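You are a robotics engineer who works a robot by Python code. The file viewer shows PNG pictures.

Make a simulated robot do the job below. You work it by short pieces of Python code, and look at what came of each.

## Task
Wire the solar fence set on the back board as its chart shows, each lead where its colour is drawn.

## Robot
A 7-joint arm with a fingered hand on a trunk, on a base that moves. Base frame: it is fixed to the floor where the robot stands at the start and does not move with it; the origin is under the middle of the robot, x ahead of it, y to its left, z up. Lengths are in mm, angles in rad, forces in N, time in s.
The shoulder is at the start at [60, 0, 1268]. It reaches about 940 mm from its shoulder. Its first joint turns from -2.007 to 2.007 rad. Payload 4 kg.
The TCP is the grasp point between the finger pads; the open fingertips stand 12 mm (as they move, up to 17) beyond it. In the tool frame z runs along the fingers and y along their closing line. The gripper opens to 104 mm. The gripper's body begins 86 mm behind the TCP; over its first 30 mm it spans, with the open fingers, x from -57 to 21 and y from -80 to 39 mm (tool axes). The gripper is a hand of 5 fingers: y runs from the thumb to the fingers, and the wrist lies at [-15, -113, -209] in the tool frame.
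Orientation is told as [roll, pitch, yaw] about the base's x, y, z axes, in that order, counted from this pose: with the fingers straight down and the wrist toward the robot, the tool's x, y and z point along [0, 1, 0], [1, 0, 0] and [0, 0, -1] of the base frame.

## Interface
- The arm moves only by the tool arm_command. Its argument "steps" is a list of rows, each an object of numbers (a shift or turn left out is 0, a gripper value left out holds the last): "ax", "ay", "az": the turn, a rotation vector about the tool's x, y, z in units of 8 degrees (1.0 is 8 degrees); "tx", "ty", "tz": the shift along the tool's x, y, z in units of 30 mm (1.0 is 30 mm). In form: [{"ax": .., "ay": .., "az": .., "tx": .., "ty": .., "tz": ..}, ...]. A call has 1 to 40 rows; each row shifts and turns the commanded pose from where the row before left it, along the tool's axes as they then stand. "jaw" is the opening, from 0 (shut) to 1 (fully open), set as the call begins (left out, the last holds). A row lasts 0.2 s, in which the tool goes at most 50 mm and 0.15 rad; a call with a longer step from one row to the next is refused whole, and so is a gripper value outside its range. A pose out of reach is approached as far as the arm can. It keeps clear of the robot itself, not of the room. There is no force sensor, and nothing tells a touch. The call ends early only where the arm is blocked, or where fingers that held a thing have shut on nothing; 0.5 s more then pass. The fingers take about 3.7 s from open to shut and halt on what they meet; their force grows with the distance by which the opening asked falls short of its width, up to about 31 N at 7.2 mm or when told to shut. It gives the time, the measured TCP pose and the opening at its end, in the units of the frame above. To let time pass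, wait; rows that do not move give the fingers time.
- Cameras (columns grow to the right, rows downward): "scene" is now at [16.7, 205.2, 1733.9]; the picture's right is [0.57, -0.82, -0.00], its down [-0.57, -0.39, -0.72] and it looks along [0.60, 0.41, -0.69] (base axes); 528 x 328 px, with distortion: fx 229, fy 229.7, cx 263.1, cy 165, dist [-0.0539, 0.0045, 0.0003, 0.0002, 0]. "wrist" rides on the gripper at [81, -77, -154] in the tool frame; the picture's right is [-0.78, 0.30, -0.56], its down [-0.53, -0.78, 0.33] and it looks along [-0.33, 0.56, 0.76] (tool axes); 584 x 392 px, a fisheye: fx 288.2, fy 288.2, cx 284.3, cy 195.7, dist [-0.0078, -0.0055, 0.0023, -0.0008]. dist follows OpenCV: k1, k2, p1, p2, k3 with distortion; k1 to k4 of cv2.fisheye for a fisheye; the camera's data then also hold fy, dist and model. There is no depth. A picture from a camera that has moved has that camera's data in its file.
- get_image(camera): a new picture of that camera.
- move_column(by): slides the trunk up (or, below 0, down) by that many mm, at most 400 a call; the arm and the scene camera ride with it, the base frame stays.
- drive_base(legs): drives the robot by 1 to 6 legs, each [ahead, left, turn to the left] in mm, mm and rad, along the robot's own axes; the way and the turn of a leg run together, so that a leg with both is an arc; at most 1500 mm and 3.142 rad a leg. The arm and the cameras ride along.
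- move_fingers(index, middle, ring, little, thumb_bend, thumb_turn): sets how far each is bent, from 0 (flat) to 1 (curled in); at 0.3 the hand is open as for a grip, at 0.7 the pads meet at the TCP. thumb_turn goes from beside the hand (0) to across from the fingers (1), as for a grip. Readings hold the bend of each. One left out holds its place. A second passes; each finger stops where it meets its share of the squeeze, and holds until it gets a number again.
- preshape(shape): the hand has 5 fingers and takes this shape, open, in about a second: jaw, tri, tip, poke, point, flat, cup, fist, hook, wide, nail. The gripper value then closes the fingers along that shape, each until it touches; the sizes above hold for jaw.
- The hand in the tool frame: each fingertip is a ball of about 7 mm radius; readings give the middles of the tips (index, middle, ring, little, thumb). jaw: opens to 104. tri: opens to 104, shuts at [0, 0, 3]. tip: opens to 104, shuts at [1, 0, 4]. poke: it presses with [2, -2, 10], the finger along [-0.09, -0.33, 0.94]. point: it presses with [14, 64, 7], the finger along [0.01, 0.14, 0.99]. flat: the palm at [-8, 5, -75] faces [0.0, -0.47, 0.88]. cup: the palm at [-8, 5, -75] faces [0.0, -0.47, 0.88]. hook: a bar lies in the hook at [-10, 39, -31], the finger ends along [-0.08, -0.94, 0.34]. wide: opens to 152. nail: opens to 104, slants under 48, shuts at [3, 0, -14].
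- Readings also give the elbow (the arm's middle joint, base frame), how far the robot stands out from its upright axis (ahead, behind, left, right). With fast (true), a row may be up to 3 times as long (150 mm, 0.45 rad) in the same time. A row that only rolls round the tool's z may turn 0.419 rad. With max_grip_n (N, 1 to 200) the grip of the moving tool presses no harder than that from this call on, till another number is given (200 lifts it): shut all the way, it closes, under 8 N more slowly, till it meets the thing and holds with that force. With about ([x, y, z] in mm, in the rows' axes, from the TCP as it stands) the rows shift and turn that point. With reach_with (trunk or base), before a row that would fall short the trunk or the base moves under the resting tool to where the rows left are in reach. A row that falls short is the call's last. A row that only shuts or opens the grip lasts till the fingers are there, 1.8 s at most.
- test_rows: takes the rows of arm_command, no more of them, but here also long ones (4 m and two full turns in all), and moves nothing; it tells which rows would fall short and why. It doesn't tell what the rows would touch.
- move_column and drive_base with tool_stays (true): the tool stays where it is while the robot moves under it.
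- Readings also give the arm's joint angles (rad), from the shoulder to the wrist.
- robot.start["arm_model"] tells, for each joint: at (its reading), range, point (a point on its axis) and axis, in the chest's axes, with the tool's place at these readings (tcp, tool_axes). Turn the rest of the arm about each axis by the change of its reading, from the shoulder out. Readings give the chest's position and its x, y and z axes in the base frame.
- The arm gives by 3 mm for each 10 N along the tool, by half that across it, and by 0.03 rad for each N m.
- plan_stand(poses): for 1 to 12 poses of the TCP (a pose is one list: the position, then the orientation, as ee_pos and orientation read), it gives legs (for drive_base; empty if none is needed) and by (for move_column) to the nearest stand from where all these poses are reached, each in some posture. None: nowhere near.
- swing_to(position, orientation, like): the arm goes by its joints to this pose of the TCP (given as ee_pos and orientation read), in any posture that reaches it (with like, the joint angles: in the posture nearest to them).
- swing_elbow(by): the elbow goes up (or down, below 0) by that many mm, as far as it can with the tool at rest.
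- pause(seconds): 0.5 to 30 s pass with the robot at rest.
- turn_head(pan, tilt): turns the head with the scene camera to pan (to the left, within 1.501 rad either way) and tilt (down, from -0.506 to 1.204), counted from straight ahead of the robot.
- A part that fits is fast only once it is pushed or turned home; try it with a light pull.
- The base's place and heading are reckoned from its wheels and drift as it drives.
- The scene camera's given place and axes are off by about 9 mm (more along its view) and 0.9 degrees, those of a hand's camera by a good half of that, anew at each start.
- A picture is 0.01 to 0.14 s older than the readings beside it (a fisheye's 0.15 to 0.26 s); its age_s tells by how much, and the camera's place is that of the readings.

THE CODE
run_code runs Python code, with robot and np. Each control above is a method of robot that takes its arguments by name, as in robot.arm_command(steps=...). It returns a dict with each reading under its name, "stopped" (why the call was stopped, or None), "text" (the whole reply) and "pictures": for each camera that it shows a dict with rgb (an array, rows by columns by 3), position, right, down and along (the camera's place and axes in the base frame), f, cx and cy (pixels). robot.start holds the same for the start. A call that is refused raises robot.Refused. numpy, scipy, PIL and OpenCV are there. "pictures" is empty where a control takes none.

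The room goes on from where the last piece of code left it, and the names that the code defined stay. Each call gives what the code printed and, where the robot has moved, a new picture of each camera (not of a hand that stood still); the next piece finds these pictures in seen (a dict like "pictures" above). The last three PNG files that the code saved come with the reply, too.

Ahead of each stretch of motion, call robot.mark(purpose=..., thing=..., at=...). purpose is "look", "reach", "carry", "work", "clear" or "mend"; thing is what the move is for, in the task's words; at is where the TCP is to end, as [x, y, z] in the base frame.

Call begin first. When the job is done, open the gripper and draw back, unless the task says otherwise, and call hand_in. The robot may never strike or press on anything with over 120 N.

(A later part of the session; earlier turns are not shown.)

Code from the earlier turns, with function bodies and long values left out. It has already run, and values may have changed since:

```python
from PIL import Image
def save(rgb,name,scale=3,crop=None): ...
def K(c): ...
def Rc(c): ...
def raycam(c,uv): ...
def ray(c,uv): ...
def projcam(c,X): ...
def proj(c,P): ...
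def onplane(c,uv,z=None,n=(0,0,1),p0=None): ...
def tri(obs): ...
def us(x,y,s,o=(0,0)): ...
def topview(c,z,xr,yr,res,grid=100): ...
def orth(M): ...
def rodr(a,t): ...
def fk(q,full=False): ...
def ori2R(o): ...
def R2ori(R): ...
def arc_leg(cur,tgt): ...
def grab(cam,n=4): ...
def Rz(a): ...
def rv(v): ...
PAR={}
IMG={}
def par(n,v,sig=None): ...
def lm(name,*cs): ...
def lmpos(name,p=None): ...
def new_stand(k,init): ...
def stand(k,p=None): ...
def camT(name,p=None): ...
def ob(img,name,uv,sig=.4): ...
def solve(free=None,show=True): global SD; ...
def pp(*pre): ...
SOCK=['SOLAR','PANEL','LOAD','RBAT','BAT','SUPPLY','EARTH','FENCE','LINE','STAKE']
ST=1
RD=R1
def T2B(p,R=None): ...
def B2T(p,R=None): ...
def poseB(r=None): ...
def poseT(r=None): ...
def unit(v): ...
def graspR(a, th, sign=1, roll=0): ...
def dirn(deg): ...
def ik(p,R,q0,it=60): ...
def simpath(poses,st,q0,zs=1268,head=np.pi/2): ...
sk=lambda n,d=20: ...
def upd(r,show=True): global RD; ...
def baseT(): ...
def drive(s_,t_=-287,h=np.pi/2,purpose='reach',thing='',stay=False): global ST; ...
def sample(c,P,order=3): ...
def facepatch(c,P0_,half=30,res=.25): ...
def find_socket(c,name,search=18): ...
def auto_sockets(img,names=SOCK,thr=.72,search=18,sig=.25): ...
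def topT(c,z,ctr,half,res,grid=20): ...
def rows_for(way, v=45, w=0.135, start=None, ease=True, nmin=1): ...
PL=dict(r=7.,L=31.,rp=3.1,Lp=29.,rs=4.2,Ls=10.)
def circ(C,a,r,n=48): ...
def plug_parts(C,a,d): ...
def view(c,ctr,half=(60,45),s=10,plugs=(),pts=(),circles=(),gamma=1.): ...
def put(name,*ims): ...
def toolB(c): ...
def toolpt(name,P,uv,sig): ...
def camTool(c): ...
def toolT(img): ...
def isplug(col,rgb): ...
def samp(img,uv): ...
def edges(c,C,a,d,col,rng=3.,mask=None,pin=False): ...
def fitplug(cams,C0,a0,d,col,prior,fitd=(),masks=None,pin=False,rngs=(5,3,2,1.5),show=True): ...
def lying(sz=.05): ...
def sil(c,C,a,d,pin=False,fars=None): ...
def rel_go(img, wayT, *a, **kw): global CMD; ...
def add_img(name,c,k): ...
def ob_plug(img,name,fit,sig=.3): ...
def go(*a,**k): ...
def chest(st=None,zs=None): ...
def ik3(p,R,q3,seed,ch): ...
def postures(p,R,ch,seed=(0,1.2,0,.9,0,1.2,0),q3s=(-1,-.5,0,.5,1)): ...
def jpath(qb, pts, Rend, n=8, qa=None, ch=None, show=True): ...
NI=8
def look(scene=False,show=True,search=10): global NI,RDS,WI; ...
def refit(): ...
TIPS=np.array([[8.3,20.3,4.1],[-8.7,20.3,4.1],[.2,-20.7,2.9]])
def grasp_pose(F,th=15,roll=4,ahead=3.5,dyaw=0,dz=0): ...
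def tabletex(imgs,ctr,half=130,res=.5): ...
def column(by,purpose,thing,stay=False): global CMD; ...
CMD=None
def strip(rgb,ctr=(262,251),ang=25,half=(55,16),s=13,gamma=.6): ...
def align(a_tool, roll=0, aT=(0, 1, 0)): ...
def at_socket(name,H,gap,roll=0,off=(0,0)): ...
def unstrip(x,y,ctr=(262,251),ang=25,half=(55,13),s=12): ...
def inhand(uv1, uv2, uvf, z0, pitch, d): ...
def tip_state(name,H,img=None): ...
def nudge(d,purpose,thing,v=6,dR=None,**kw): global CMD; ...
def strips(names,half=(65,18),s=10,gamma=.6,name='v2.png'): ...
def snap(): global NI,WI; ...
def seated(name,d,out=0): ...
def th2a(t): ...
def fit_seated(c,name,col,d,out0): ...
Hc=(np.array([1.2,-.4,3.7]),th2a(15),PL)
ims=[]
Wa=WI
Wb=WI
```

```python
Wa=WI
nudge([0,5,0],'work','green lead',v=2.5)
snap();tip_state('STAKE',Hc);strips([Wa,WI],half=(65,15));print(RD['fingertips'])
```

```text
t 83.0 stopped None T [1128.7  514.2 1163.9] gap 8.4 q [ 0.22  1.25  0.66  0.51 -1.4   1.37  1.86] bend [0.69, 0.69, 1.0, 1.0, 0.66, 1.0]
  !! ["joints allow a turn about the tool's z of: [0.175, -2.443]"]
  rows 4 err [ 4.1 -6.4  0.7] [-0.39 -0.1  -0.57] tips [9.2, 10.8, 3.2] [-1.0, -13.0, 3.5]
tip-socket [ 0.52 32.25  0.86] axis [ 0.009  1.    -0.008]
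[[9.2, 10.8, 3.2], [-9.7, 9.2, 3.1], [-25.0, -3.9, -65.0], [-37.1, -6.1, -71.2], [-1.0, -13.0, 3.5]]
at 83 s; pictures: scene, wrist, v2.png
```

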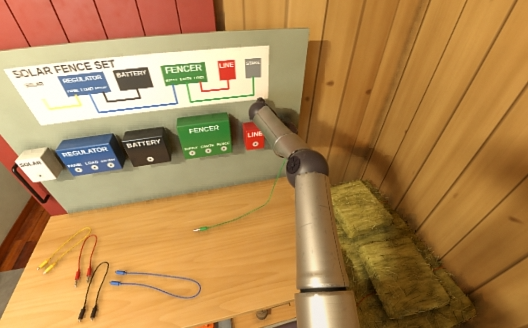

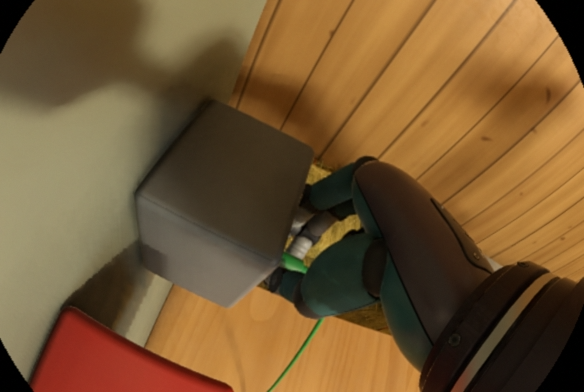

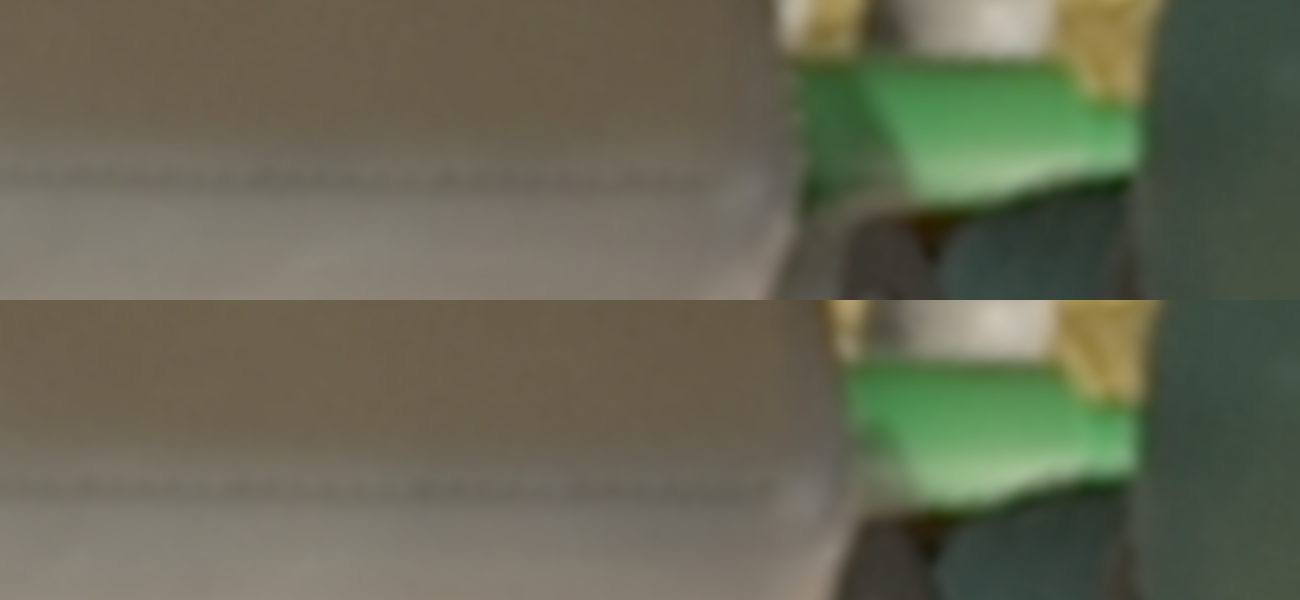

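```python
Wa=WI
nudge([2,-11,0],'work','green lead',v=4)
snap();tip_state('STAKE',Hc);Wb=WI
robot.mark(purpose='clear',thing='green lead',at=list(map(float,CMD[0])))
upd(robot.arm_command(steps=[{}],jaw=.25),False)
nudge([0,-24,8],'clear','green lead',v=12)
c=snap();tip_state('STAKE',Hc);strips([Wa,Wb],half=(65,15))
put('v.png',view(c,(240,240),(50,35),12,gamma=.8))
```

```text
t 84.1 stopped None T [1129.6  512.1 1164.3] gap 8.2 q [ 0.25  1.21  0.66  0.6  -1.4   1.35  1.91] bend [0.68, 0.69, 1.0, 1.0, 0.66, 1.0]
  !! ["joints allow a turn about the tool's z of: [0.175, -2.618]"]
  rows 4 err [2.9 2.4 1.1] [ 0.01 -0.21 -0.02] tips [9.8, 10.2, 4.2] [1.5, -13.3, 2.4]
tip-socket [-0.19 29.63  1.6 ] axis [-0.001  1.     0.003]
t 86.9 stopped None T [1130.1  486.  1170.7] gap 26.6 q [ 0.32  1.12  0.7   0.8  -1.42  1.34  1.99] bend [0.6, 0.6, 0.95, 0.96, 0.6, 1.0]
  !! ["joints allow a turn about the tool's z of: [0.349, -2.793]"]
  rows 4 err [ 3.4  0.3 -0.5] [ 0.01 -0.04 -0.08] tips [8.5, 19.5, 3.3] [1.1, -22.3, 3.5]
tip-socket [0.42 3.11 7.65] axis [ 0.001  1.    -0.001]
at 87 s; pictures: scene, wrist, v2.png, v.png
```

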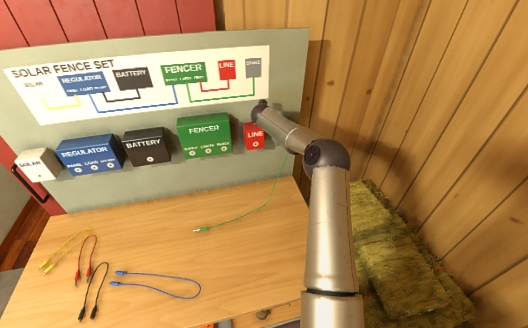

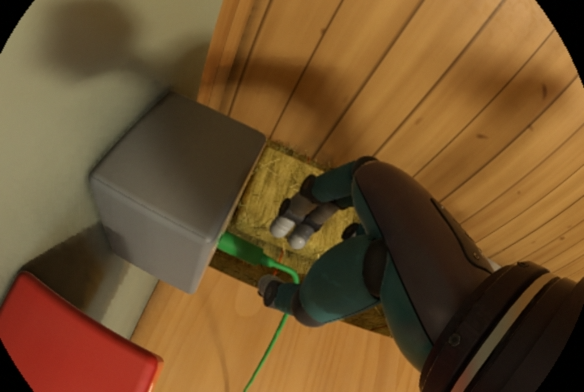

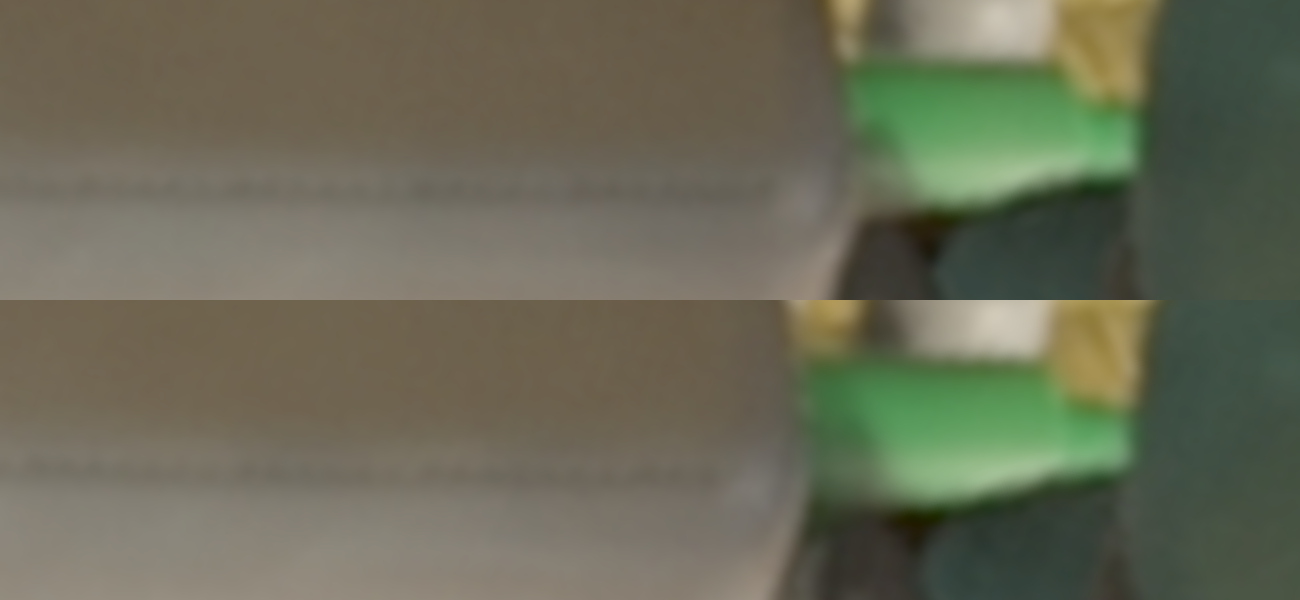

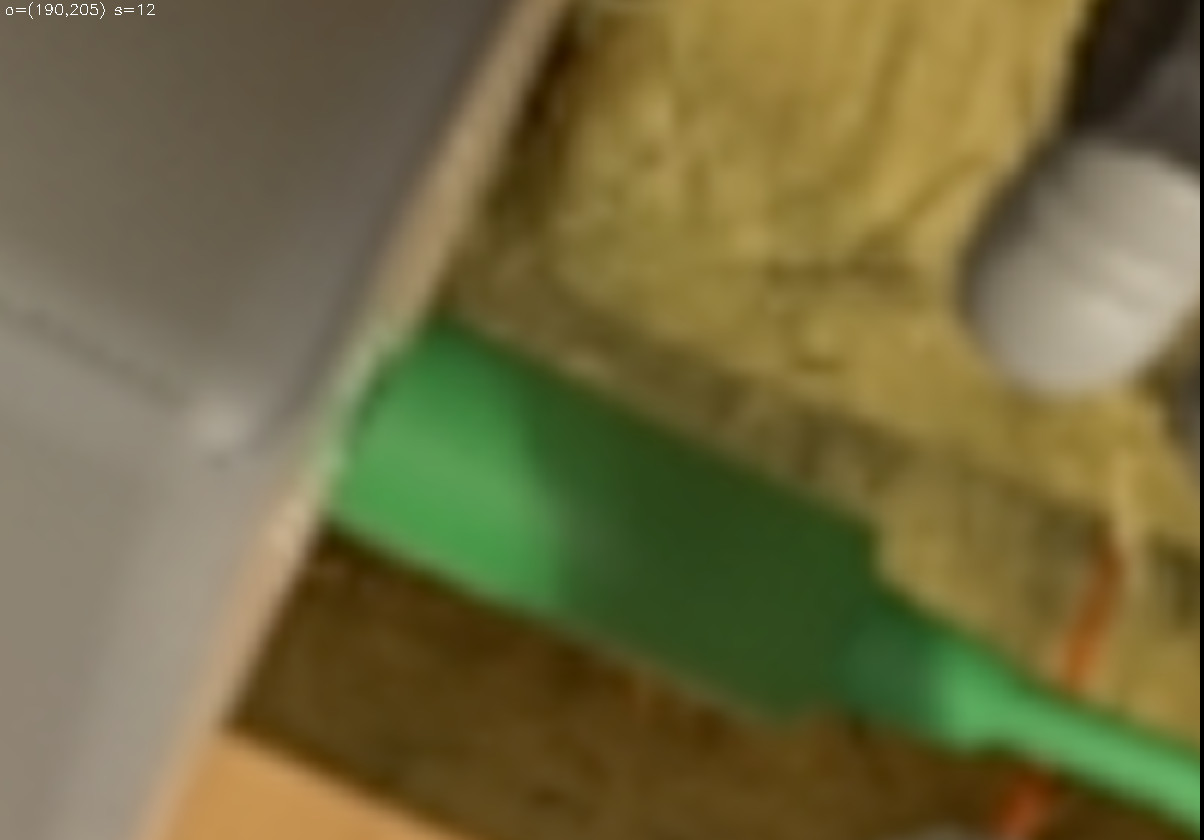

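```python
def scene():
    global NI,SI
    NI+=1;SI=f'S{NI}';add_img(SI,grab('scene'),ST);auto_sockets(SI,[n for n in SOCK if n not in DONE],search=15,thr=.82)
    solve(lambda n:n.startswith((SI+'.',f'st{ST}.')) or (n.split('.')[0] in IMG and IMG[n.split('.')[0]][2]==ST),show=False);return camT(SI)
DONE=['STAKE']
cS=scene()
Image.fromarray(topT(cS,PAR['Ztab']+7,(800,330),(250,150),.5,50)).save('t1.png')
```

```text
S36 ['SOLAR 0.86 (0.4,1.2)', 'PANEL 0.94 (0.4,0.8)', 'LOAD 0.92 (0.1,0.9)', 'RBAT 0.91 (-0.2,0.1)', 'BAT 0.95 (-0.1,0.6)', 'SUPPLY 0.95 (-0.3,0.2)', 'EARTH 0.95 (-0.4,-0.1)', 'FENCE 0.93 (-0.3,-0.1)', 'LINE 0.93 (-0.6,-0.3)']
at 87 s; pictures: t1.png
```

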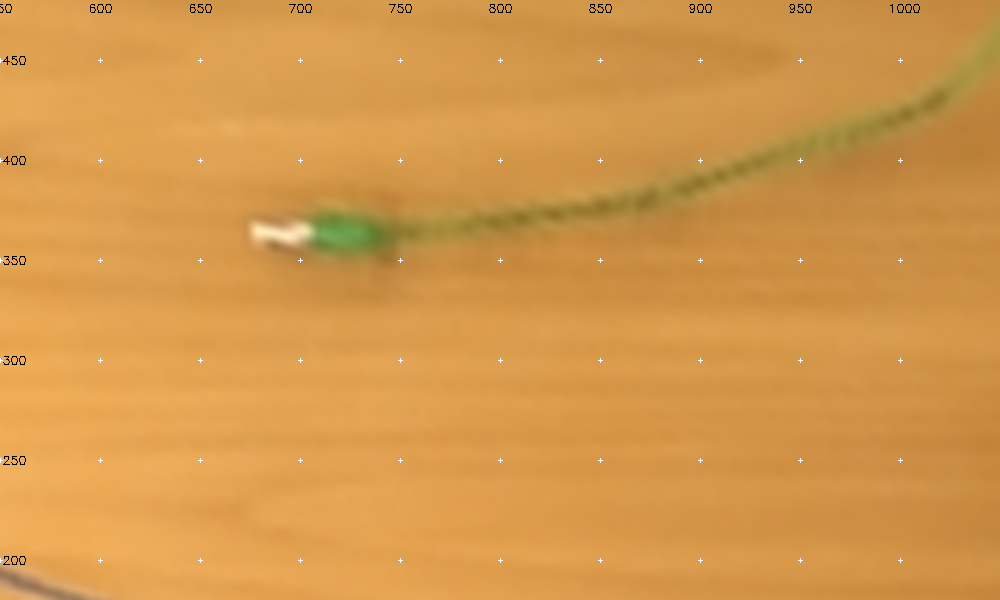

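```python
pc_,Rc_=B2T(*CMD)
go([(pc_+[-5,-45,12],Rc_),(np.array([1060,350,1150]),graspR(dirn(115),14,1,-5))],'clear','green lead')
drive(740,-288,thing='green lead');CMD=None
cS=scene();print(baseT())
F=(np.array([721,364,PAR['Ztab']+7]),dirn(179),PL)
TH,RL=14,4.5
pg,Rg=grasp_pose(F,TH,RL);pre=pg+[0,0,50]
postures(pg,Rg,chest(),RD['joint angles'])
up=(np.array([770,360,1080]),graspR(dirn(125),14,1,-5))
Hn=(np.array([2,0,6.3]),th2a(14),PL)
go([(pre,Rg),(pg,Rg),(pre,Rg),up,at_socket('EARTH',Hn,40,-5),at_socket('EARTH',Hn,-36,-5)],'','',test=True,v=80,w=.25)
```

```text
t 88.7 stopped None T [1060.6  349.4 1150.8] gap 26.6 q [ 0.6   0.72  0.79  1.7  -1.54  0.96  2.19] bend [0.6, 0.6, 0.95, 0.96, 0.6, 1.0]
  !! ["joints allow a turn about the tool's z of: [2.094, -6.283]"]
  rows 6 err [ 0.6 -0.6  0.8] [ 0.    0.08 -0.47] tips [8.5, 19.5, 3.3] [1.1, -22.3, 3.5]
t 90.8 stopped None T [ 849.1  342.  1150.8] gap 26.6 q [ 0.61  0.72  0.79  1.7  -1.54  0.96  2.18] bend [0.6, 0.6, 0.95, 0.96, 0.6, 1.0]
base [ 739.052 -287.696    1.564]
S37 ['SOLAR 0.93 (4.1,2.2)', 'PANEL 0.94 (3.9,1.4)', 'LOAD 0.93 (3.7,1.7)', 'RBAT 0.90 (3.3,0.9)', 'BAT 0.94 (3.3,0.9)', 'SUPPLY 0.94 (3.1,0.6)']
[ 738.195 -287.793    1.567]
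    [-0.58  1.63 -1.    1.51 -0.61 -0.94  1.72] err 0 OK
    [-0.27  1.33 -0.5   1.51 -0.74 -0.66  1.25] err 0 OK
    [ 0.1   1.24  0.    1.51 -0.67 -0.42  0.71] err 0 OK
    [ 0.47  1.33  0.5   1.51 -3.19  0.27  2.78] err 0 
    [ 0.79  1.63  1.    1.51 -2.46  0.44  1.52] err 0 OK
14 every row is in reach
fingertips at the last pose, as now bent (base frame): [[1302.0, 447.0, 1166.0], [1301.0, 429.0, 1161.0], [1266.0, 403.0, 1213.0], [1262.0, 391.0, 1216.0], [1260.0, 442.0, 1161.0]]
at 91 s; pictures: scene, wrist
```

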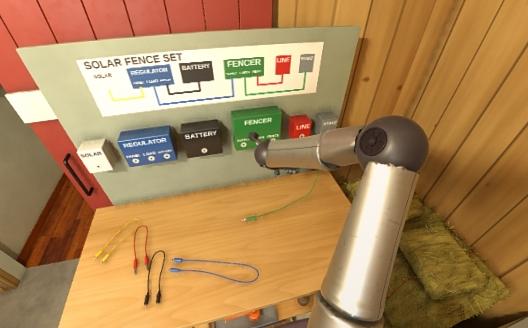

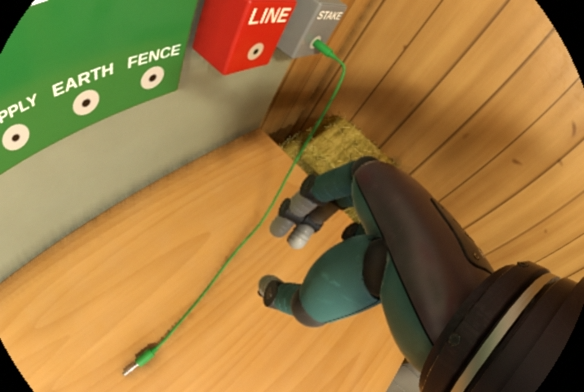

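```python
def look(search=8,names=None):
    snap();auto_sockets(WI,names if names is not None else [n for n in SOCK if n not in DONE],search=search,thr=.82);refit();return camT(WI)
def refit():
    solve(lambda n:n.startswith(f'st{ST}.') or (n.split('.')[0] in IMG and IMG[n.split('.')[0]][2]==ST),show=False)
c=look();solve();pp('Z','Tf','wrist');c=camT(WI);W38=WI
F=fitplug([c],F[0],F[1],PL,'green',lying())
pg,Rg=grasp_pose(F,TH,RL);pre=pg+[0,0,50]
go([(pre,Rg)],'reach','green lead')
c=look();p,R=toolT(WI)
F=fitplug([c],F[0],F[1],PL,'green',lying());F2=fitplug([c,camT(W38)],F[0],F[1],PL,'green',lying(3))
put('v.png',view(c,(255,260),(60,40),8,[F],gamma=.8))
```

```text
W38 ['SUPPLY 0.94 (-1.7,0.1)', 'EARTH 0.95 (-1.8,0.1)', 'FENCE 0.95 (-2.0,0.1)', 'LINE 0.96 (-2.4,0.0)']
rms(sig) 0.35 []
{'wrist.p0': ((1.2), (0.5)), 'wrist.r0': ((0.0068), (0.0017)), 'wrist.p1': ((-6.1), (0.6)), 'wrist.r1': ((-0.004), (0.0012)), 'wrist.p2': ((-5.0), (1.3)), 'wrist.r2': ((-0.0094), (0.0015)), 'Ztab': ((860.1), (0.9)), 'Zsock': ((1160.1), (1.2)), 'Tface': ((529.4), (1.5))}
fit [720.98 363.42 867.11] [-1.     0.023  0.   ] yaw 178.7 {} n [35] rms px 0.51 prior [-0.  0.]
t 93.6 stopped None T [724.4 363.4 920.9] gap 26.6 q [ 0.65  1.32  0.76  1.59 -2.57  0.3   2.  ] bend [0.6, 0.6, 0.95, 0.96, 0.6, 1.0]
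  !! ["joints allow a turn about the tool's z of: [2.967, -2.618]"]
  rows 10 err [-0.1  0.1 -0.9] [ 0.08  0.04 -0.01] tips [8.5, 19.5, 3.3] [1.1, -22.3, 3.5]
W39 []
fit [721.4  364.1  867.11] [-0.999 -0.033 -0.001] yaw -178.1 {} n [27] rms px 0.40 prior [ 0.  -0.1]
fit [721.1  363.43 868.36] [-1.    -0.005 -0.002] yaw -179.7 {} n [27, 36] rms px 0.47 prior [ 0.4 -0.3]
at 94 s; pictures: scene, wrist, v.png
```

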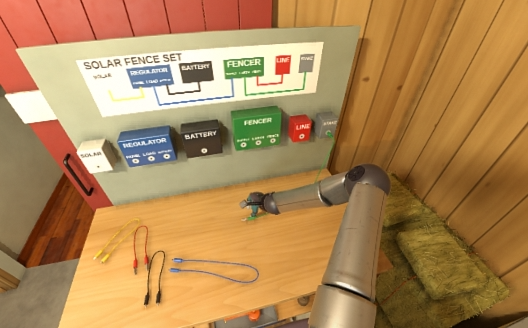

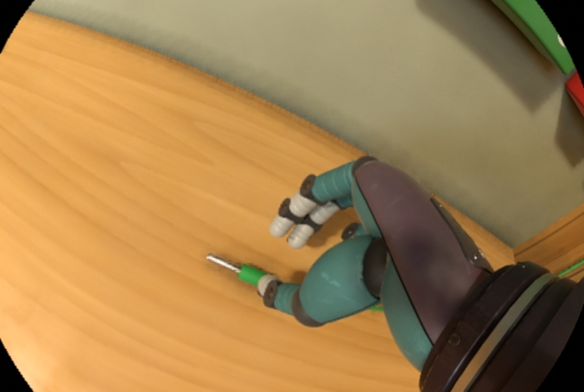

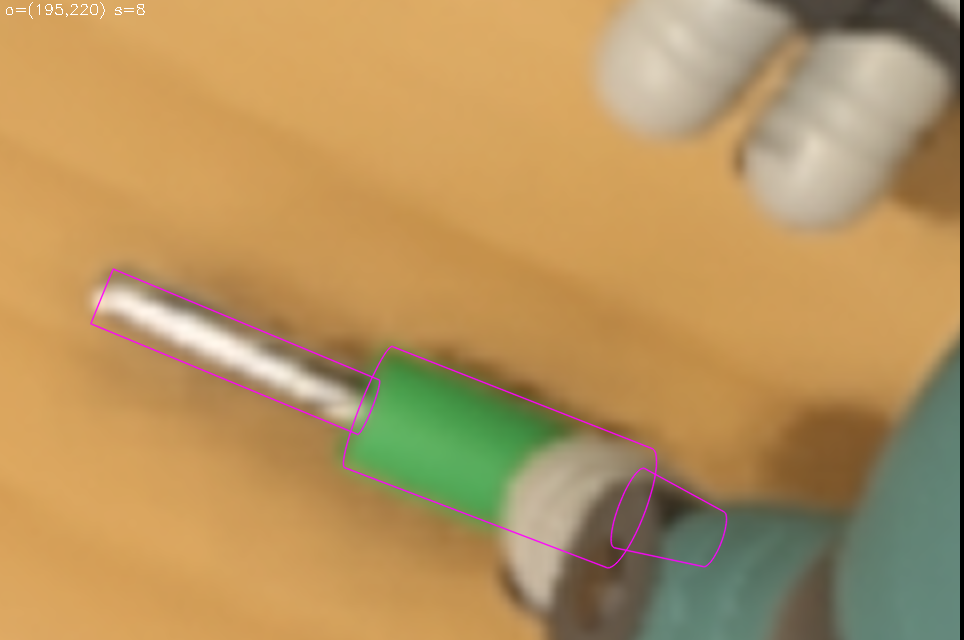

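```python
def pick(F,col,d,thing,th=14,roll=4.5,ahead=3.5,force=15,dz=.8,dyaw=0):
    pg,Rg=grasp_pose(F,th,roll,ahead,dyaw,dz)
    rel_go(WI,[(pg+[0,0,18],Rg),(pg,Rg)],'reach',thing,v=16)
    c=look(names=[]);p,R=toolT(WI);Wa=WI
    Fa=fitplug([c],F[0],F[1],d,col,lying());Ct=R.T@(Fa[0]-p);print(' open:',p.round(1),Ct,R.T@Fa[1])
    al=Ct@(R.T@Fa[1])
    if abs(Ct[1])>3.5 or abs(al-ahead)>1.6:
        put('v.png',view(c,(265,245),(50,40),7,[Fa],gamma=.7));raise RuntimeError('off: along %.1f'%al)
    return close_on(Fa,col,d,force)
def close_on(Fa,col,d,force=15):
    Wa=WI
    r=upd(robot.arm_command(steps=[{}],jaw=0,max_grip_n=force),False);print(' gap',r['finger_gap'],r['fingertips'][:2],r['fingertips'][4])
    c=look(names=[]);p,R=toolT(WI)
    Fb=fitplug([c],Fa[0],Fa[1],d,col,lying());print(' shut:',p.round(1),R.T@(Fb[0]-p),R.T@Fb[1])
    return Wa,WI
Wa,Wb=pick(F2,'green',PL,'green lead')
pc_,Rc_=B2T(*CMD)
way=[(pc_+[0,0,15],Rc_),(pc_+[8,0,60],Rz(-.15)@Rc_),(np.array([770,375,1080]),graspR(dirn(120),14,1,-5)),at_socket('EARTH',Hn,50,-5)]
go(way+[at_socket('EARTH',Hn,-36,-5)],'','',test=True)
```

```text
t 95.1 stopped None T [726.  364.4 873.8] gap 26.6 q [ 0.69  1.49  0.82  1.5  -2.58  0.31  1.84] bend [0.6, 0.6, 0.95, 0.96, 0.6, 1.0]
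  !! ["joints allow a turn about the tool's z of: [2.793, -2.094]"]
  rows 5 err [1.4 1.  1.2] [-0.15  0.09 -0.25] tips [8.5, 19.5, 3.3] [-0.2, -21.2, 2.7]
W40 []
fit [721.26 362.92 867.1 ] [-1.     0.017 -0.002] yaw 179.0 {} n [39] rms px 0.30 prior [-0.1 -0.3]
 open: [724.7 363.6 874.9] [ 1.49  -1.285  8.346] [0.969 0.02  0.248]
 gap 6.9 [[8.8, 9.0, 3.8], [-8.5, 10.8, 4.1]] [0.2, -12.3, 3.4]
W41 []
fit [721.34 363.68 867.11] [-1.     0.031 -0.001] yaw 178.2 {} n [29] rms px 0.50 prior [-0.  -0.3]
 shut: [724.6 363.5 874.6] [ 1.301 -0.33   8.057] [0.968 0.034 0.249]
15 every row is in reach
fingertips at the last pose, as now bent (base frame): [[1291.0, 449.0, 1164.0], [1291.0, 432.0, 1160.0], [1265.0, 403.0, 1220.0], [1264.0, 391.0, 1221.0], [1270.0, 443.0, 1161.0]]
at 97 s; pictures: scene, wrist
```

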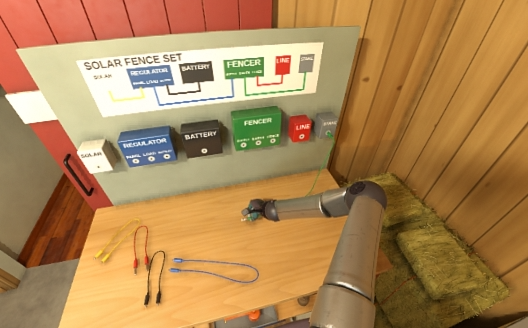

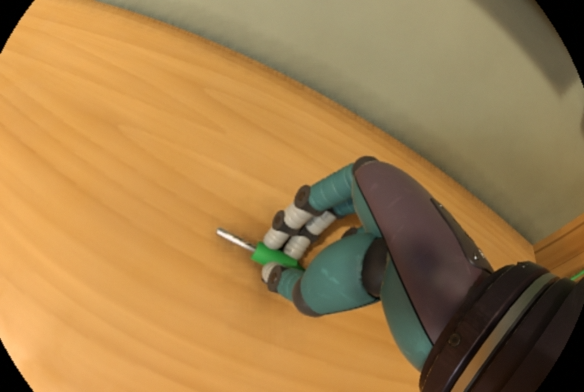

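```python
strips(['W11','W13','W41'],half=(55,18),s=9,gamma=.6)
```

```text
at 97 s; pictures: v2.png
```

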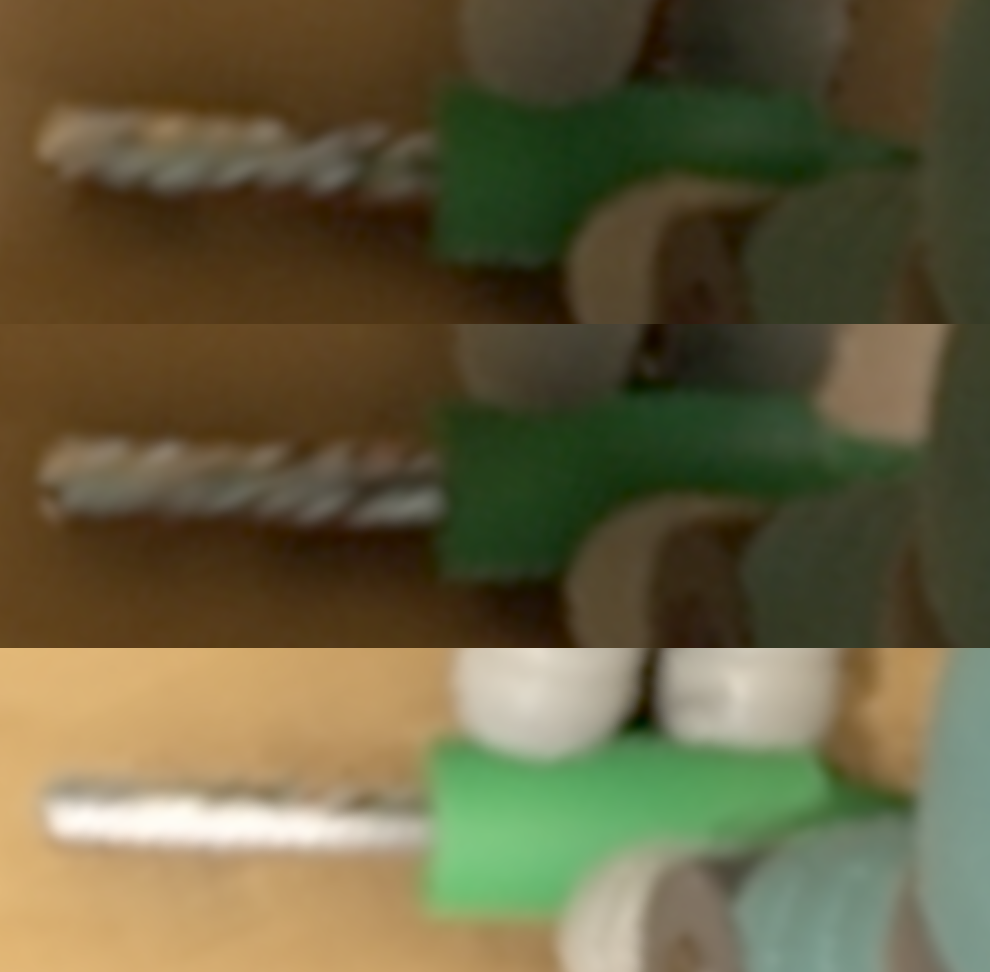

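```python
go(way,'carry','green lead',v=28,w=.11)
c=look()
strips([Wb,WI],half=(55,13),s=12)
```

```text
t 101.1 stopped stopped in row 17: the held thing left the tool; the commanded pose is now the measured one T [ 796.9  431.2 1165.2] gap 0.1 q [ 0.32  1.11  1.    1.06 -1.62  1.58  2.24] bend [0.7, 0.71, 0.95, 0.97, 0.7, 1.0]
  !! ["joints allow a turn about the tool's z of: [0.873, -1.745]", 'stopped in row 17: the held thing left the tool; the commanded pose is now the measured one']
  rows 17 err [-0.4  0.3 -0.5] [-0.19  0.07  0.17] tips [9.2, 4.1, 4.9] [0.7, -3.2, 2.6]
Traceback (most recent call last):
  File "code55", line 2, in <module>
    go(way,'carry','green lead',v=28,w=.11)
    ~~^^^^^^^^^^^^^^^^^^^^^^^^^^^^^^^^^^^^^
  File "code23", line 5, in go
    if r and r['stopped']: raise RuntimeError('stopped: '+r['stopped'])
                           ^^^^^^^^^^^^^^^^^^^^^^^^^^^^^^^^^^^^^^^^^^^^
RuntimeError: stopped: stopped in row 17: the held thing left the tool; the commanded pose is now the measured one
at 101 s; pictures: scene, wrist
```

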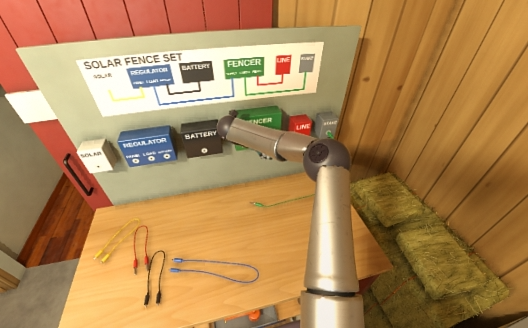

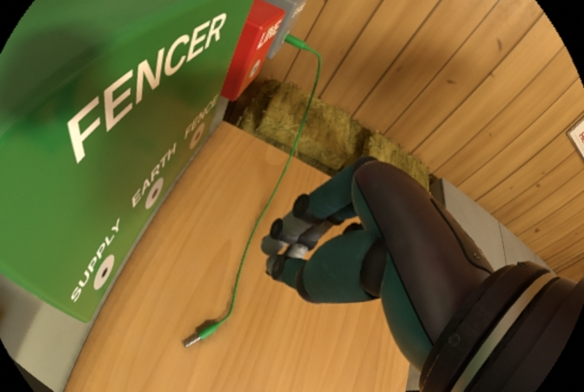

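```python
CMD=None
c=look();W42=WI
F=fitplug([c],onplane(c,(208,330),PAR['Ztab']+7),onplane(c,(185,345),PAR['Ztab']+7)-onplane(c,(216,325),PAR['Ztab']+7),PL,'green',lying())
tc=camT('TC')
def cambox(simg,wimg,hw=(12,12),dep=(-22,2)):
    cs_=camT(simg);p,R=toolT(wimg)
    pts=np.array([[x,y,z] for x in(-hw[0],hw[0]) for y in(-hw[1],hw[1]) for z in dep])
    P=p+(tc['position']+pts@Rc(tc).T)@R.T
    return view(cs_,proj(cs_,P.mean(0)),(15,15),14,pts=list(P),gamma=.8)
cS=scene()
put('v.png',cambox('S1','W1'),cambox('S2','W2'),cambox('S36','W35'))
```

```text
W42 ['SUPPLY 0.97 (1.7,4.0)', 'EARTH 0.95 (0.5,3.3)', 'FENCE 0.94 (0.1,3.0)']
fit [771.74 430.74 867.11] [-0.851  0.525 -0.   ] yaw 148.4 {} n [39] rms px 0.65 prior [-0.  -0.1]
S43 ['SOLAR 0.93 (-0.7,-0.3)', 'PANEL 0.94 (-0.1,-0.7)', 'LOAD 0.93 (0.1,-0.2)', 'RBAT 0.90 (-0.1,-0.8)', 'BAT 0.95 (0.4,-0.5)']
at 104 s; pictures: v.png
```

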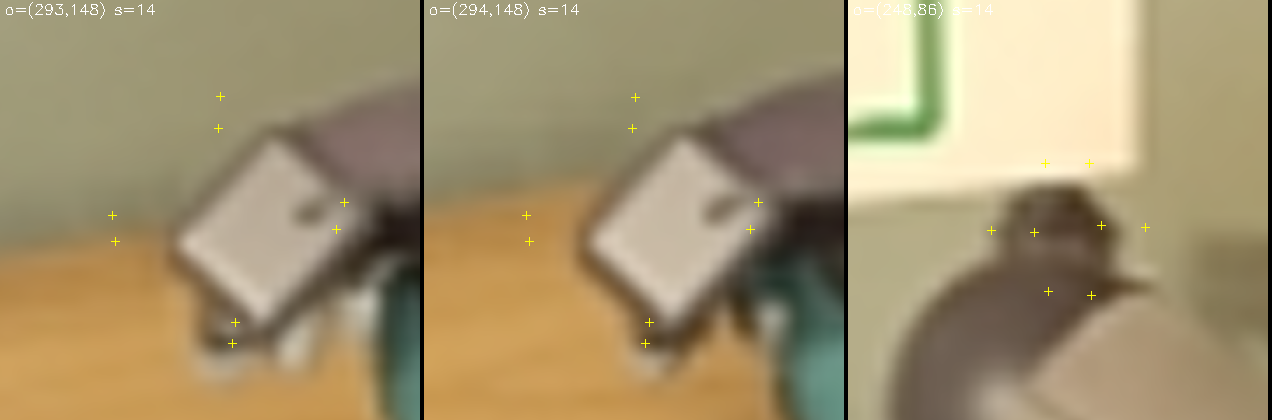

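```python
TH,RL=8,3.5
pg,Rg=grasp_pose(F,TH,RL);pre=pg+[0,0,45];print((TIPS@Rg.T+pg).round(1))
p,R=poseT()
go([(np.array([785,400,1060]),graspR(dirn(120),11,1,-4)),(pre,Rg)],'mend','green lead',jaw=.24)
c=look();p,R=toolT(WI)
F=fitplug([c],F[0],F[1],PL,'green',lying());F2=fitplug([c,camT(W42)],F[0],F[1],PL,'green',lambda C,a:np.array([(C[2]-867)/4,a[2]/.1]))
put('v.png',view(c,(255,260),(60,40),7,[F],gamma=.8),view(camT(W42),(205,332),(28,28),10,[F2],gamma=.8))
```

```text
[[778.  450.9 869.7]
 [792.4 442.2 867.4]
 [763.4 411.8 867.3]]
t 106.7 stopped None T [775.9 430.2 916.9] gap 23.6 q [ 0.51  1.41  0.83  1.33 -2.14  0.74  1.91] bend [0.6, 0.61, 0.95, 0.96, 0.61, 1.0]
  !! ["joints allow a turn about the tool's z of: [1.571, -2.094]"]
  rows 9 err [1.2 1.3 0.5] [ 0.21  0.03 -0.39] tips [9.3, 19.1, 3.4] [-0.5, -20.3, 3.1]
W44 []
fit [772.1  429.99 867.1 ] [-0.849  0.529 -0.001] yaw 148.1 {} n [31] rms px 0.44 prior [-0.1 -0.2]
fit [771.85 430.67 865.63] [-0.818  0.545 -0.183] yaw 146.3 {} n [31, 34] rms px 0.55 prior [-0.3 -1.8]
at 107 s; pictures: scene, wrist, v.png
```

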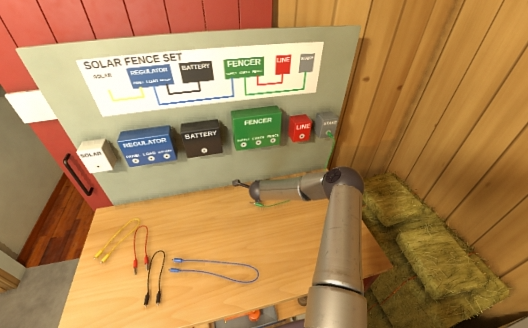

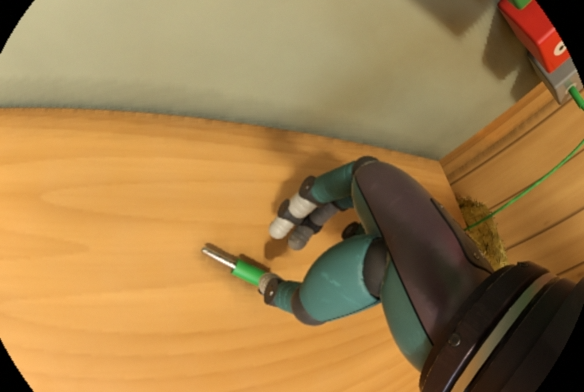

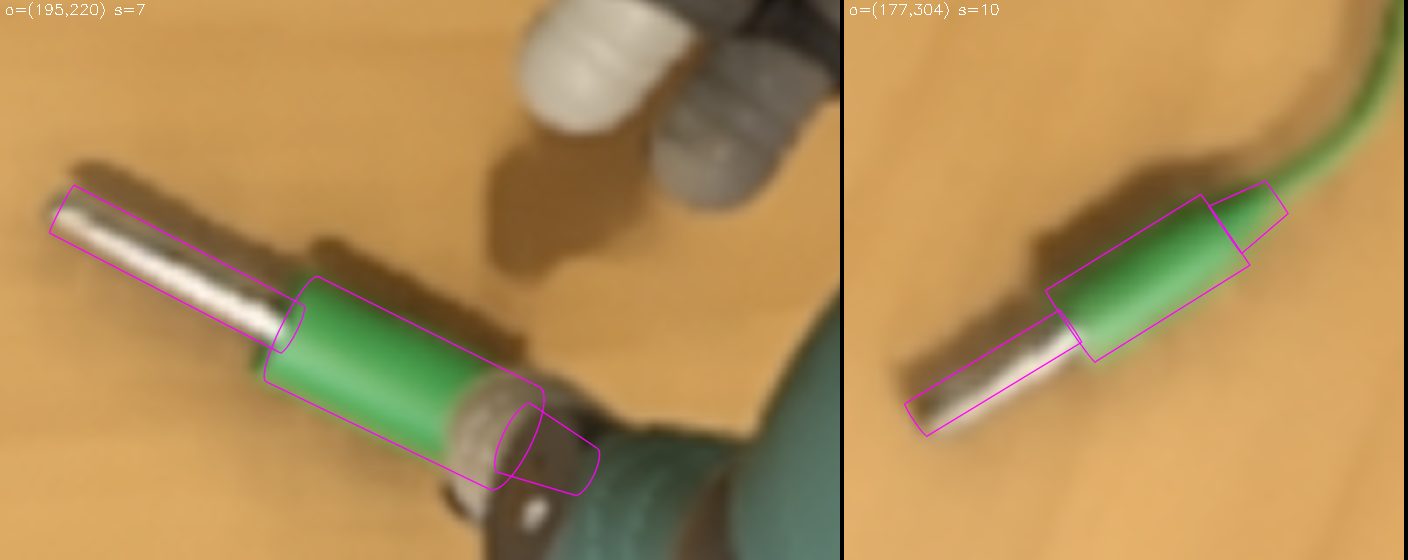

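```python
TH,RL=8,4.5
Wa,Wb=pick((F[0]+F[1]*.6,F[1]),'green',PL,'green lead',TH,RL,3.2,dz=-.3)
pc_,Rc_=B2T(*CMD)
go([(pc_+[0,0,14],Rc_),(pc_+[3,-12,55],Rz(-.15)@Rc_)],'carry','green lead',v=14)
c=look(names=[])
strips([Wa,Wb,WI],half=(55,13),s=12)
```

```text
t 107.9 stopped None T [774.5 426.4 874.1] gap 23.9 q [ 0.48  1.5   0.79  1.28 -2.24  0.71  1.99] bend [0.6, 0.61, 0.95, 0.96, 0.61, 1.0]
  !! ["joints allow a turn about the tool's z of: [1.571, -2.094]"]
  rows 4 err [ 0.3 -2.1  2.6] [-0.17  0.33  0.16] tips [9.3, 19.1, 3.4] [-0.5, -20.3, 3.1]
W45 []
fit [773.17 430.15 867.11] [-0.853  0.522 -0.001] yaw 148.6 {} n [37] rms px 0.38 prior [-0.  -0.2]
 open: [774.2 428.5 873.4] [0.871 0.41  6.532] [ 0.99  -0.006  0.144]
 gap 6.2 [[8.3, 8.6, 3.3], [-8.8, 8.3, 2.9]] [0.6, -13.7, 2.7]
W46 []
fit [772.24 428.93 867.11] [-0.973  0.232  0.001] yaw 166.6 {} n [25] rms px 0.67 prior [-0.   0.1]
 shut: [772.  427.9 873.8] [-0.646  0.518  6.718] [ 0.943 -0.313  0.113]
t 111.4 stopped None T [777.8 417.1 926.2] gap 5.8 q [ 0.5   1.39  0.84  1.38 -2.13  0.88  2.05] bend [0.69, 0.69, 1.0, 1.0, 0.66, 1.0]
  !! ["joints allow a turn about the tool's z of: [1.571, -2.618]"]
  rows 6 err [ 0.5  0.6 -0.3] [-0.28  0.34 -0.02] tips [8.3, 8.6, 3.3] [-1.0, -13.8, 3.0]
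W47 []
at 111 s; pictures: scene, wrist, v2.png
```

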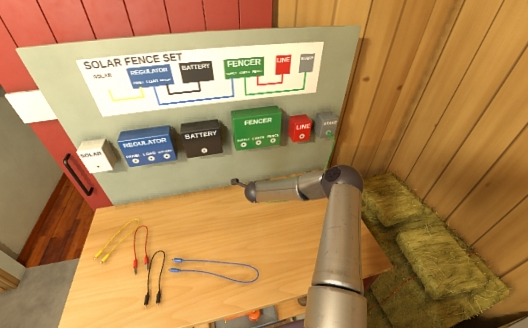

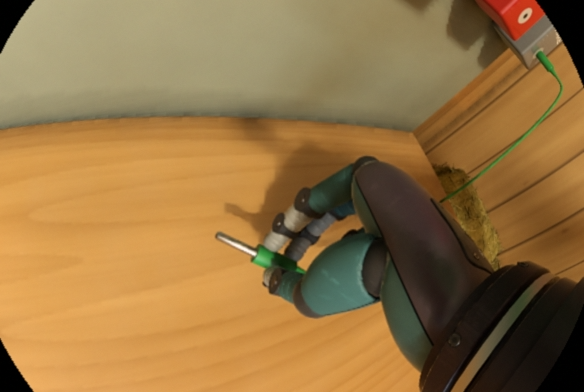

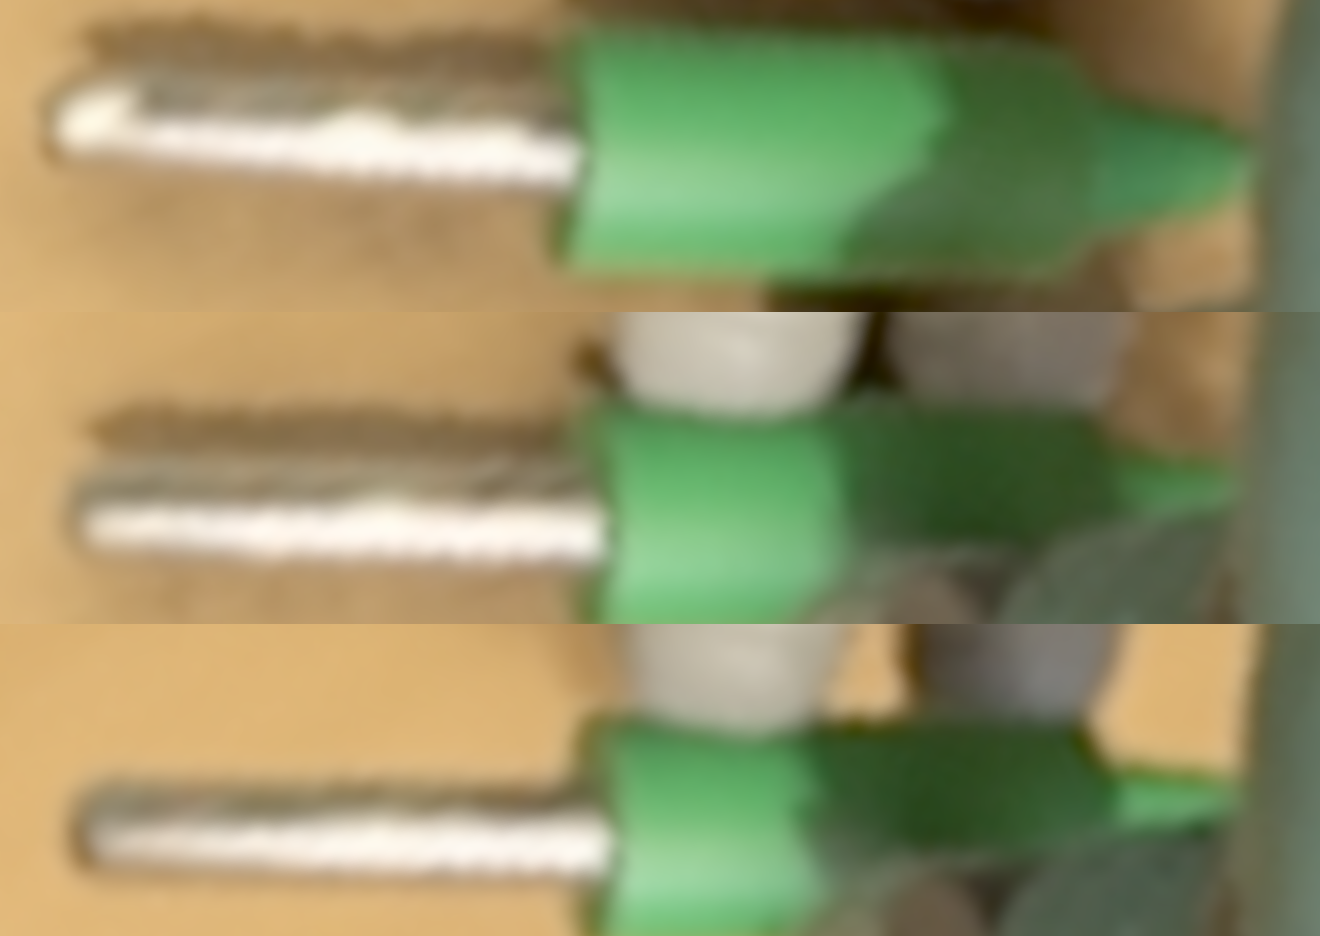

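```python
H=inhand(unstrip(130,204),unstrip(1050,208),unstrip(595,206),6.5,8.2,PL)
ROLL=0
way=[(np.array([790,395,1060]),graspR(dirn(112),8,1,-2)),at_socket('EARTH',H,60,ROLL)]
go(way+[at_socket('EARTH',H,-12,ROLL)],'','',test=True)
Wc=WI
go(way,'carry','green lead',v=26,w=.1)
c=look();tip_state('EARTH',H)
strips([Wc,WI],half=(55,13),s=12)
```

```text
in hand [ 1.38 -2.7   6.7 ] [ 0.989 -0.038  0.143] tip [45.88 -4.41 13.11]
10 every row is in reach
fingertips at the last pose, as now bent (base frame): [[1292.0, 425.0, 1162.0], [1291.0, 407.0, 1161.0], [1274.0, 383.0, 1227.0], [1270.0, 371.0, 1230.0], [1269.0, 418.0, 1162.0]]
t 114.1 stopped None T [ 800.4  423.3 1164.5] gap 5.8 q [ 0.33  1.14  1.04  0.96 -1.54  1.65  2.14] bend [0.69, 0.69, 1.0, 1.0, 0.66, 1.0]
  !! ["joints allow a turn about the tool's z of: [0.698, -3.491]"]
  rows 11 err [ 0.   1.3 -2. ] [-0.35  0.01  0.2 ] tips [8.3, 8.6, 3.3] [-1.0, -13.8, 3.0]
W48 ['SUPPLY 0.97 (1.5,4.0)', 'EARTH 0.95 (0.8,2.9)', 'FENCE 0.92 (0.9,2.1)']
tip-socket [ -1.27 -59.55  -1.86] axis [-0.006  1.    -0.004]
at 114 s; pictures: scene, wrist, v2.png
```

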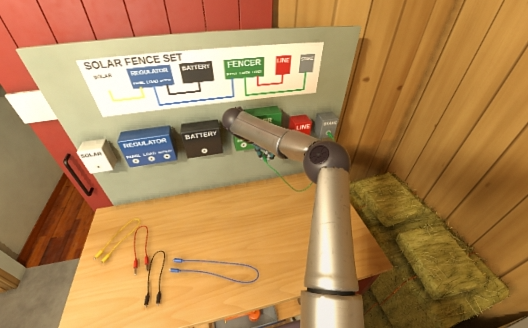

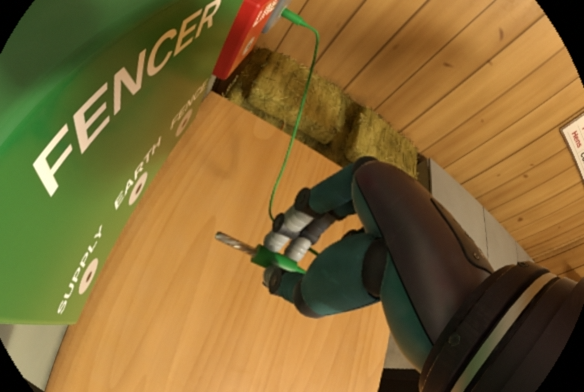

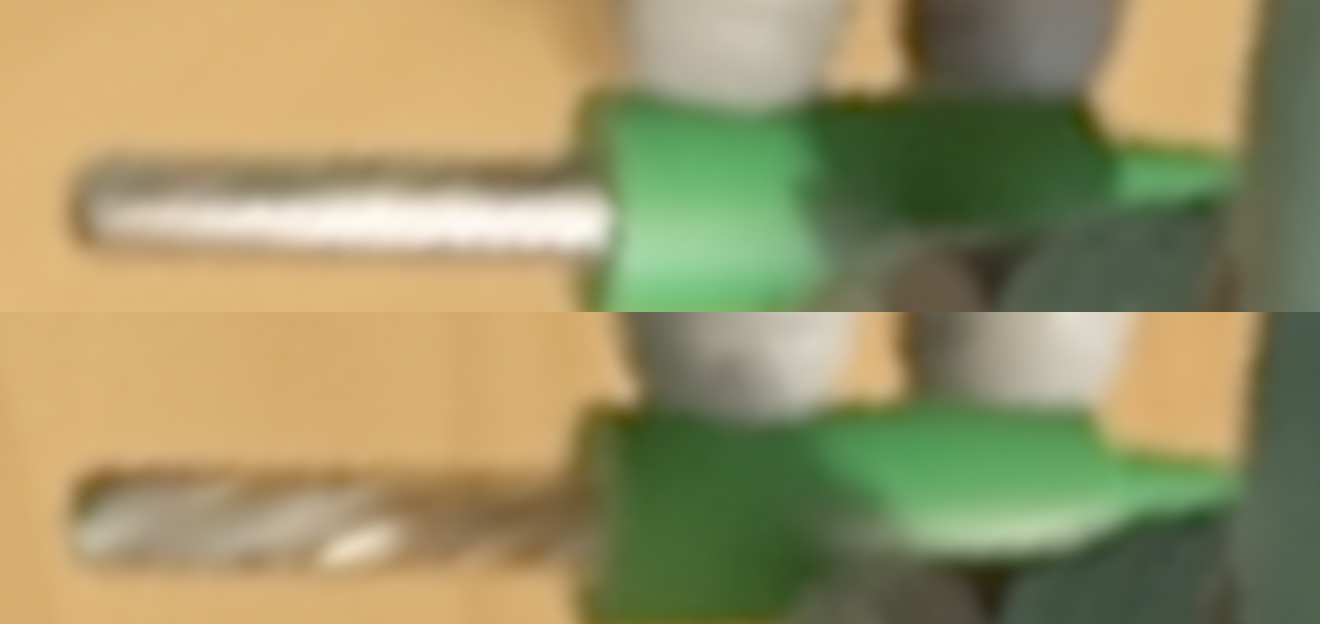

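```python
H=inhand(unstrip(130,206),unstrip(1050,208),unstrip(592,206),6.5,8.2,PL)
def status(name,H):
    snap();C,a,d=H;tp=C+a*(d['L']/2+d['Lp'])
    f=lambda pr:(pr[0]+pr[1]@tp-lmpos(name)).round(1)
    print('  tip: cmd',f(B2T(*CMD)),'cam',f(toolT(WI)),'read',f(poseT()),'gap',RD['finger_gap'],[RD['fingertips'][i] for i in(0,1,4)])
def multi(segs,purpose,thing,**kw):
    # one call, several stretches of different speed
    global CMD
    rows=[];st=CMD
    for wayT,v,w in segs:
        way=[T2B(p,R) for p,R in wayT];rows+=rows_for(way,v,w,st,ease=False);st=way[-1]
    robot.mark(purpose=purpose,thing=thing,at=[float(x) for x in st[0]])
    r=upd(robot.arm_command(steps=rows,**kw),False);CMD=st
    print('t',r['t'],'q',np.round(r['joint angles'],2))
    if r['stopped']: CMD=None;raise RuntimeError(r['stopped'])
def enter(name,H,depth,roll,thing,off=(0,0)):
    global CMD
    CMD=T2B(*toolT(WI))
    multi([([at_socket(name,H,18,roll,off)],16,.05),([at_socket(name,H,4,roll,off)],8,.05),([at_socket(name,H,-depth,roll,off)],4,.05)],'work',thing);status(name,H)
def push(name,H,d,thing,v=3,**kw):
    p,R=B2T(*CMD);multi([([(p+np.array(d,float),R)],v,.05)],'work',thing,**kw);status(name,H)
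enter('EARTH',H,7,ROLL,'green lead',(-.2,0))
```

```text
in hand [ 1.55 -2.73  6.72] [ 0.989 -0.04   0.143] tip [46.06 -4.54 13.14]
t 116.8 q [ 0.09  1.3   0.96  0.41 -1.57  1.64  1.87]
  tip: cmd [-0.2  7.   0. ] cam [1.7 5.8 0.8] read [3.2 6.4 0.5] gap 5.8 [[8.3, 8.6, 3.3], [-9.4, 9.4, 1.7], [-1.0, -13.8, 3.0]]
at 117 s; pictures: scene, wrist
```

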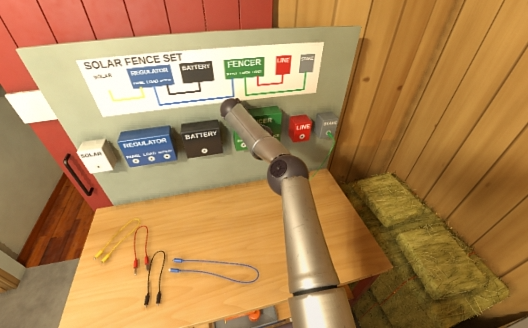

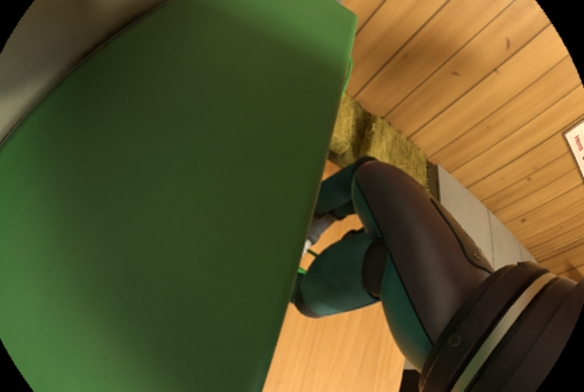

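```python
Image.fromarray(np.vstack([strip(IMG[n][0]['rgb'],ctr=(295,266),half=(30,16),s=12) for n in('W48',WI)])).save('v2.png')
cS=scene();p,R=poseT()
put('s.png',view(cS,proj(cS,p),(30,25),12,gamma=.8))
print(baseT(),RD['chest position'])
for th_,rl in((8,0),(8,-8),(15,0),(15,-8)):
    print(th_,rl,ik3(*at_socket('EARTH',(H[0],th2a(th_),PL),-36,rl),.9,RD['joint angles'],chest()))
```

```text
S50 ['SOLAR 0.89 (-1.4,-1.0)', 'PANEL 0.95 (-0.7,-0.8)', 'LOAD 0.92 (-0.6,-0.5)', 'RBAT 0.91 (-0.6,-0.9)', 'BAT 0.96 (-0.1,-0.9)', 'SUPPLY 0.89 (-1.0,-1.1)', 'LINE 0.90 (0.6,0.6)']
[ 739.103 -288.855    1.569] [1133.5, -352.9, 1273.3]
8 0 (array([-0.062,  1.421,  0.9  ,  0.03 , -1.552,  1.596,  1.646]), np.float64(8.424831588776279))
8 -8 (array([-0.102,  1.446,  0.9  ,  0.03 , -1.694,  1.603,  1.67 ]), np.float64(8.737648285065923))
15 0 (array([ 0.09 ,  1.302,  0.9  ,  0.421, -1.544,  1.507,  1.918]), np.float64(8.4065375911199e-12))
15 -8 (array([ 0.046,  1.33 ,  0.9  ,  0.414, -1.688,  1.544,  1.939]), np.float64(1.0922095042869556e-08))
at 117 s; pictures: v2.png, s.png
```

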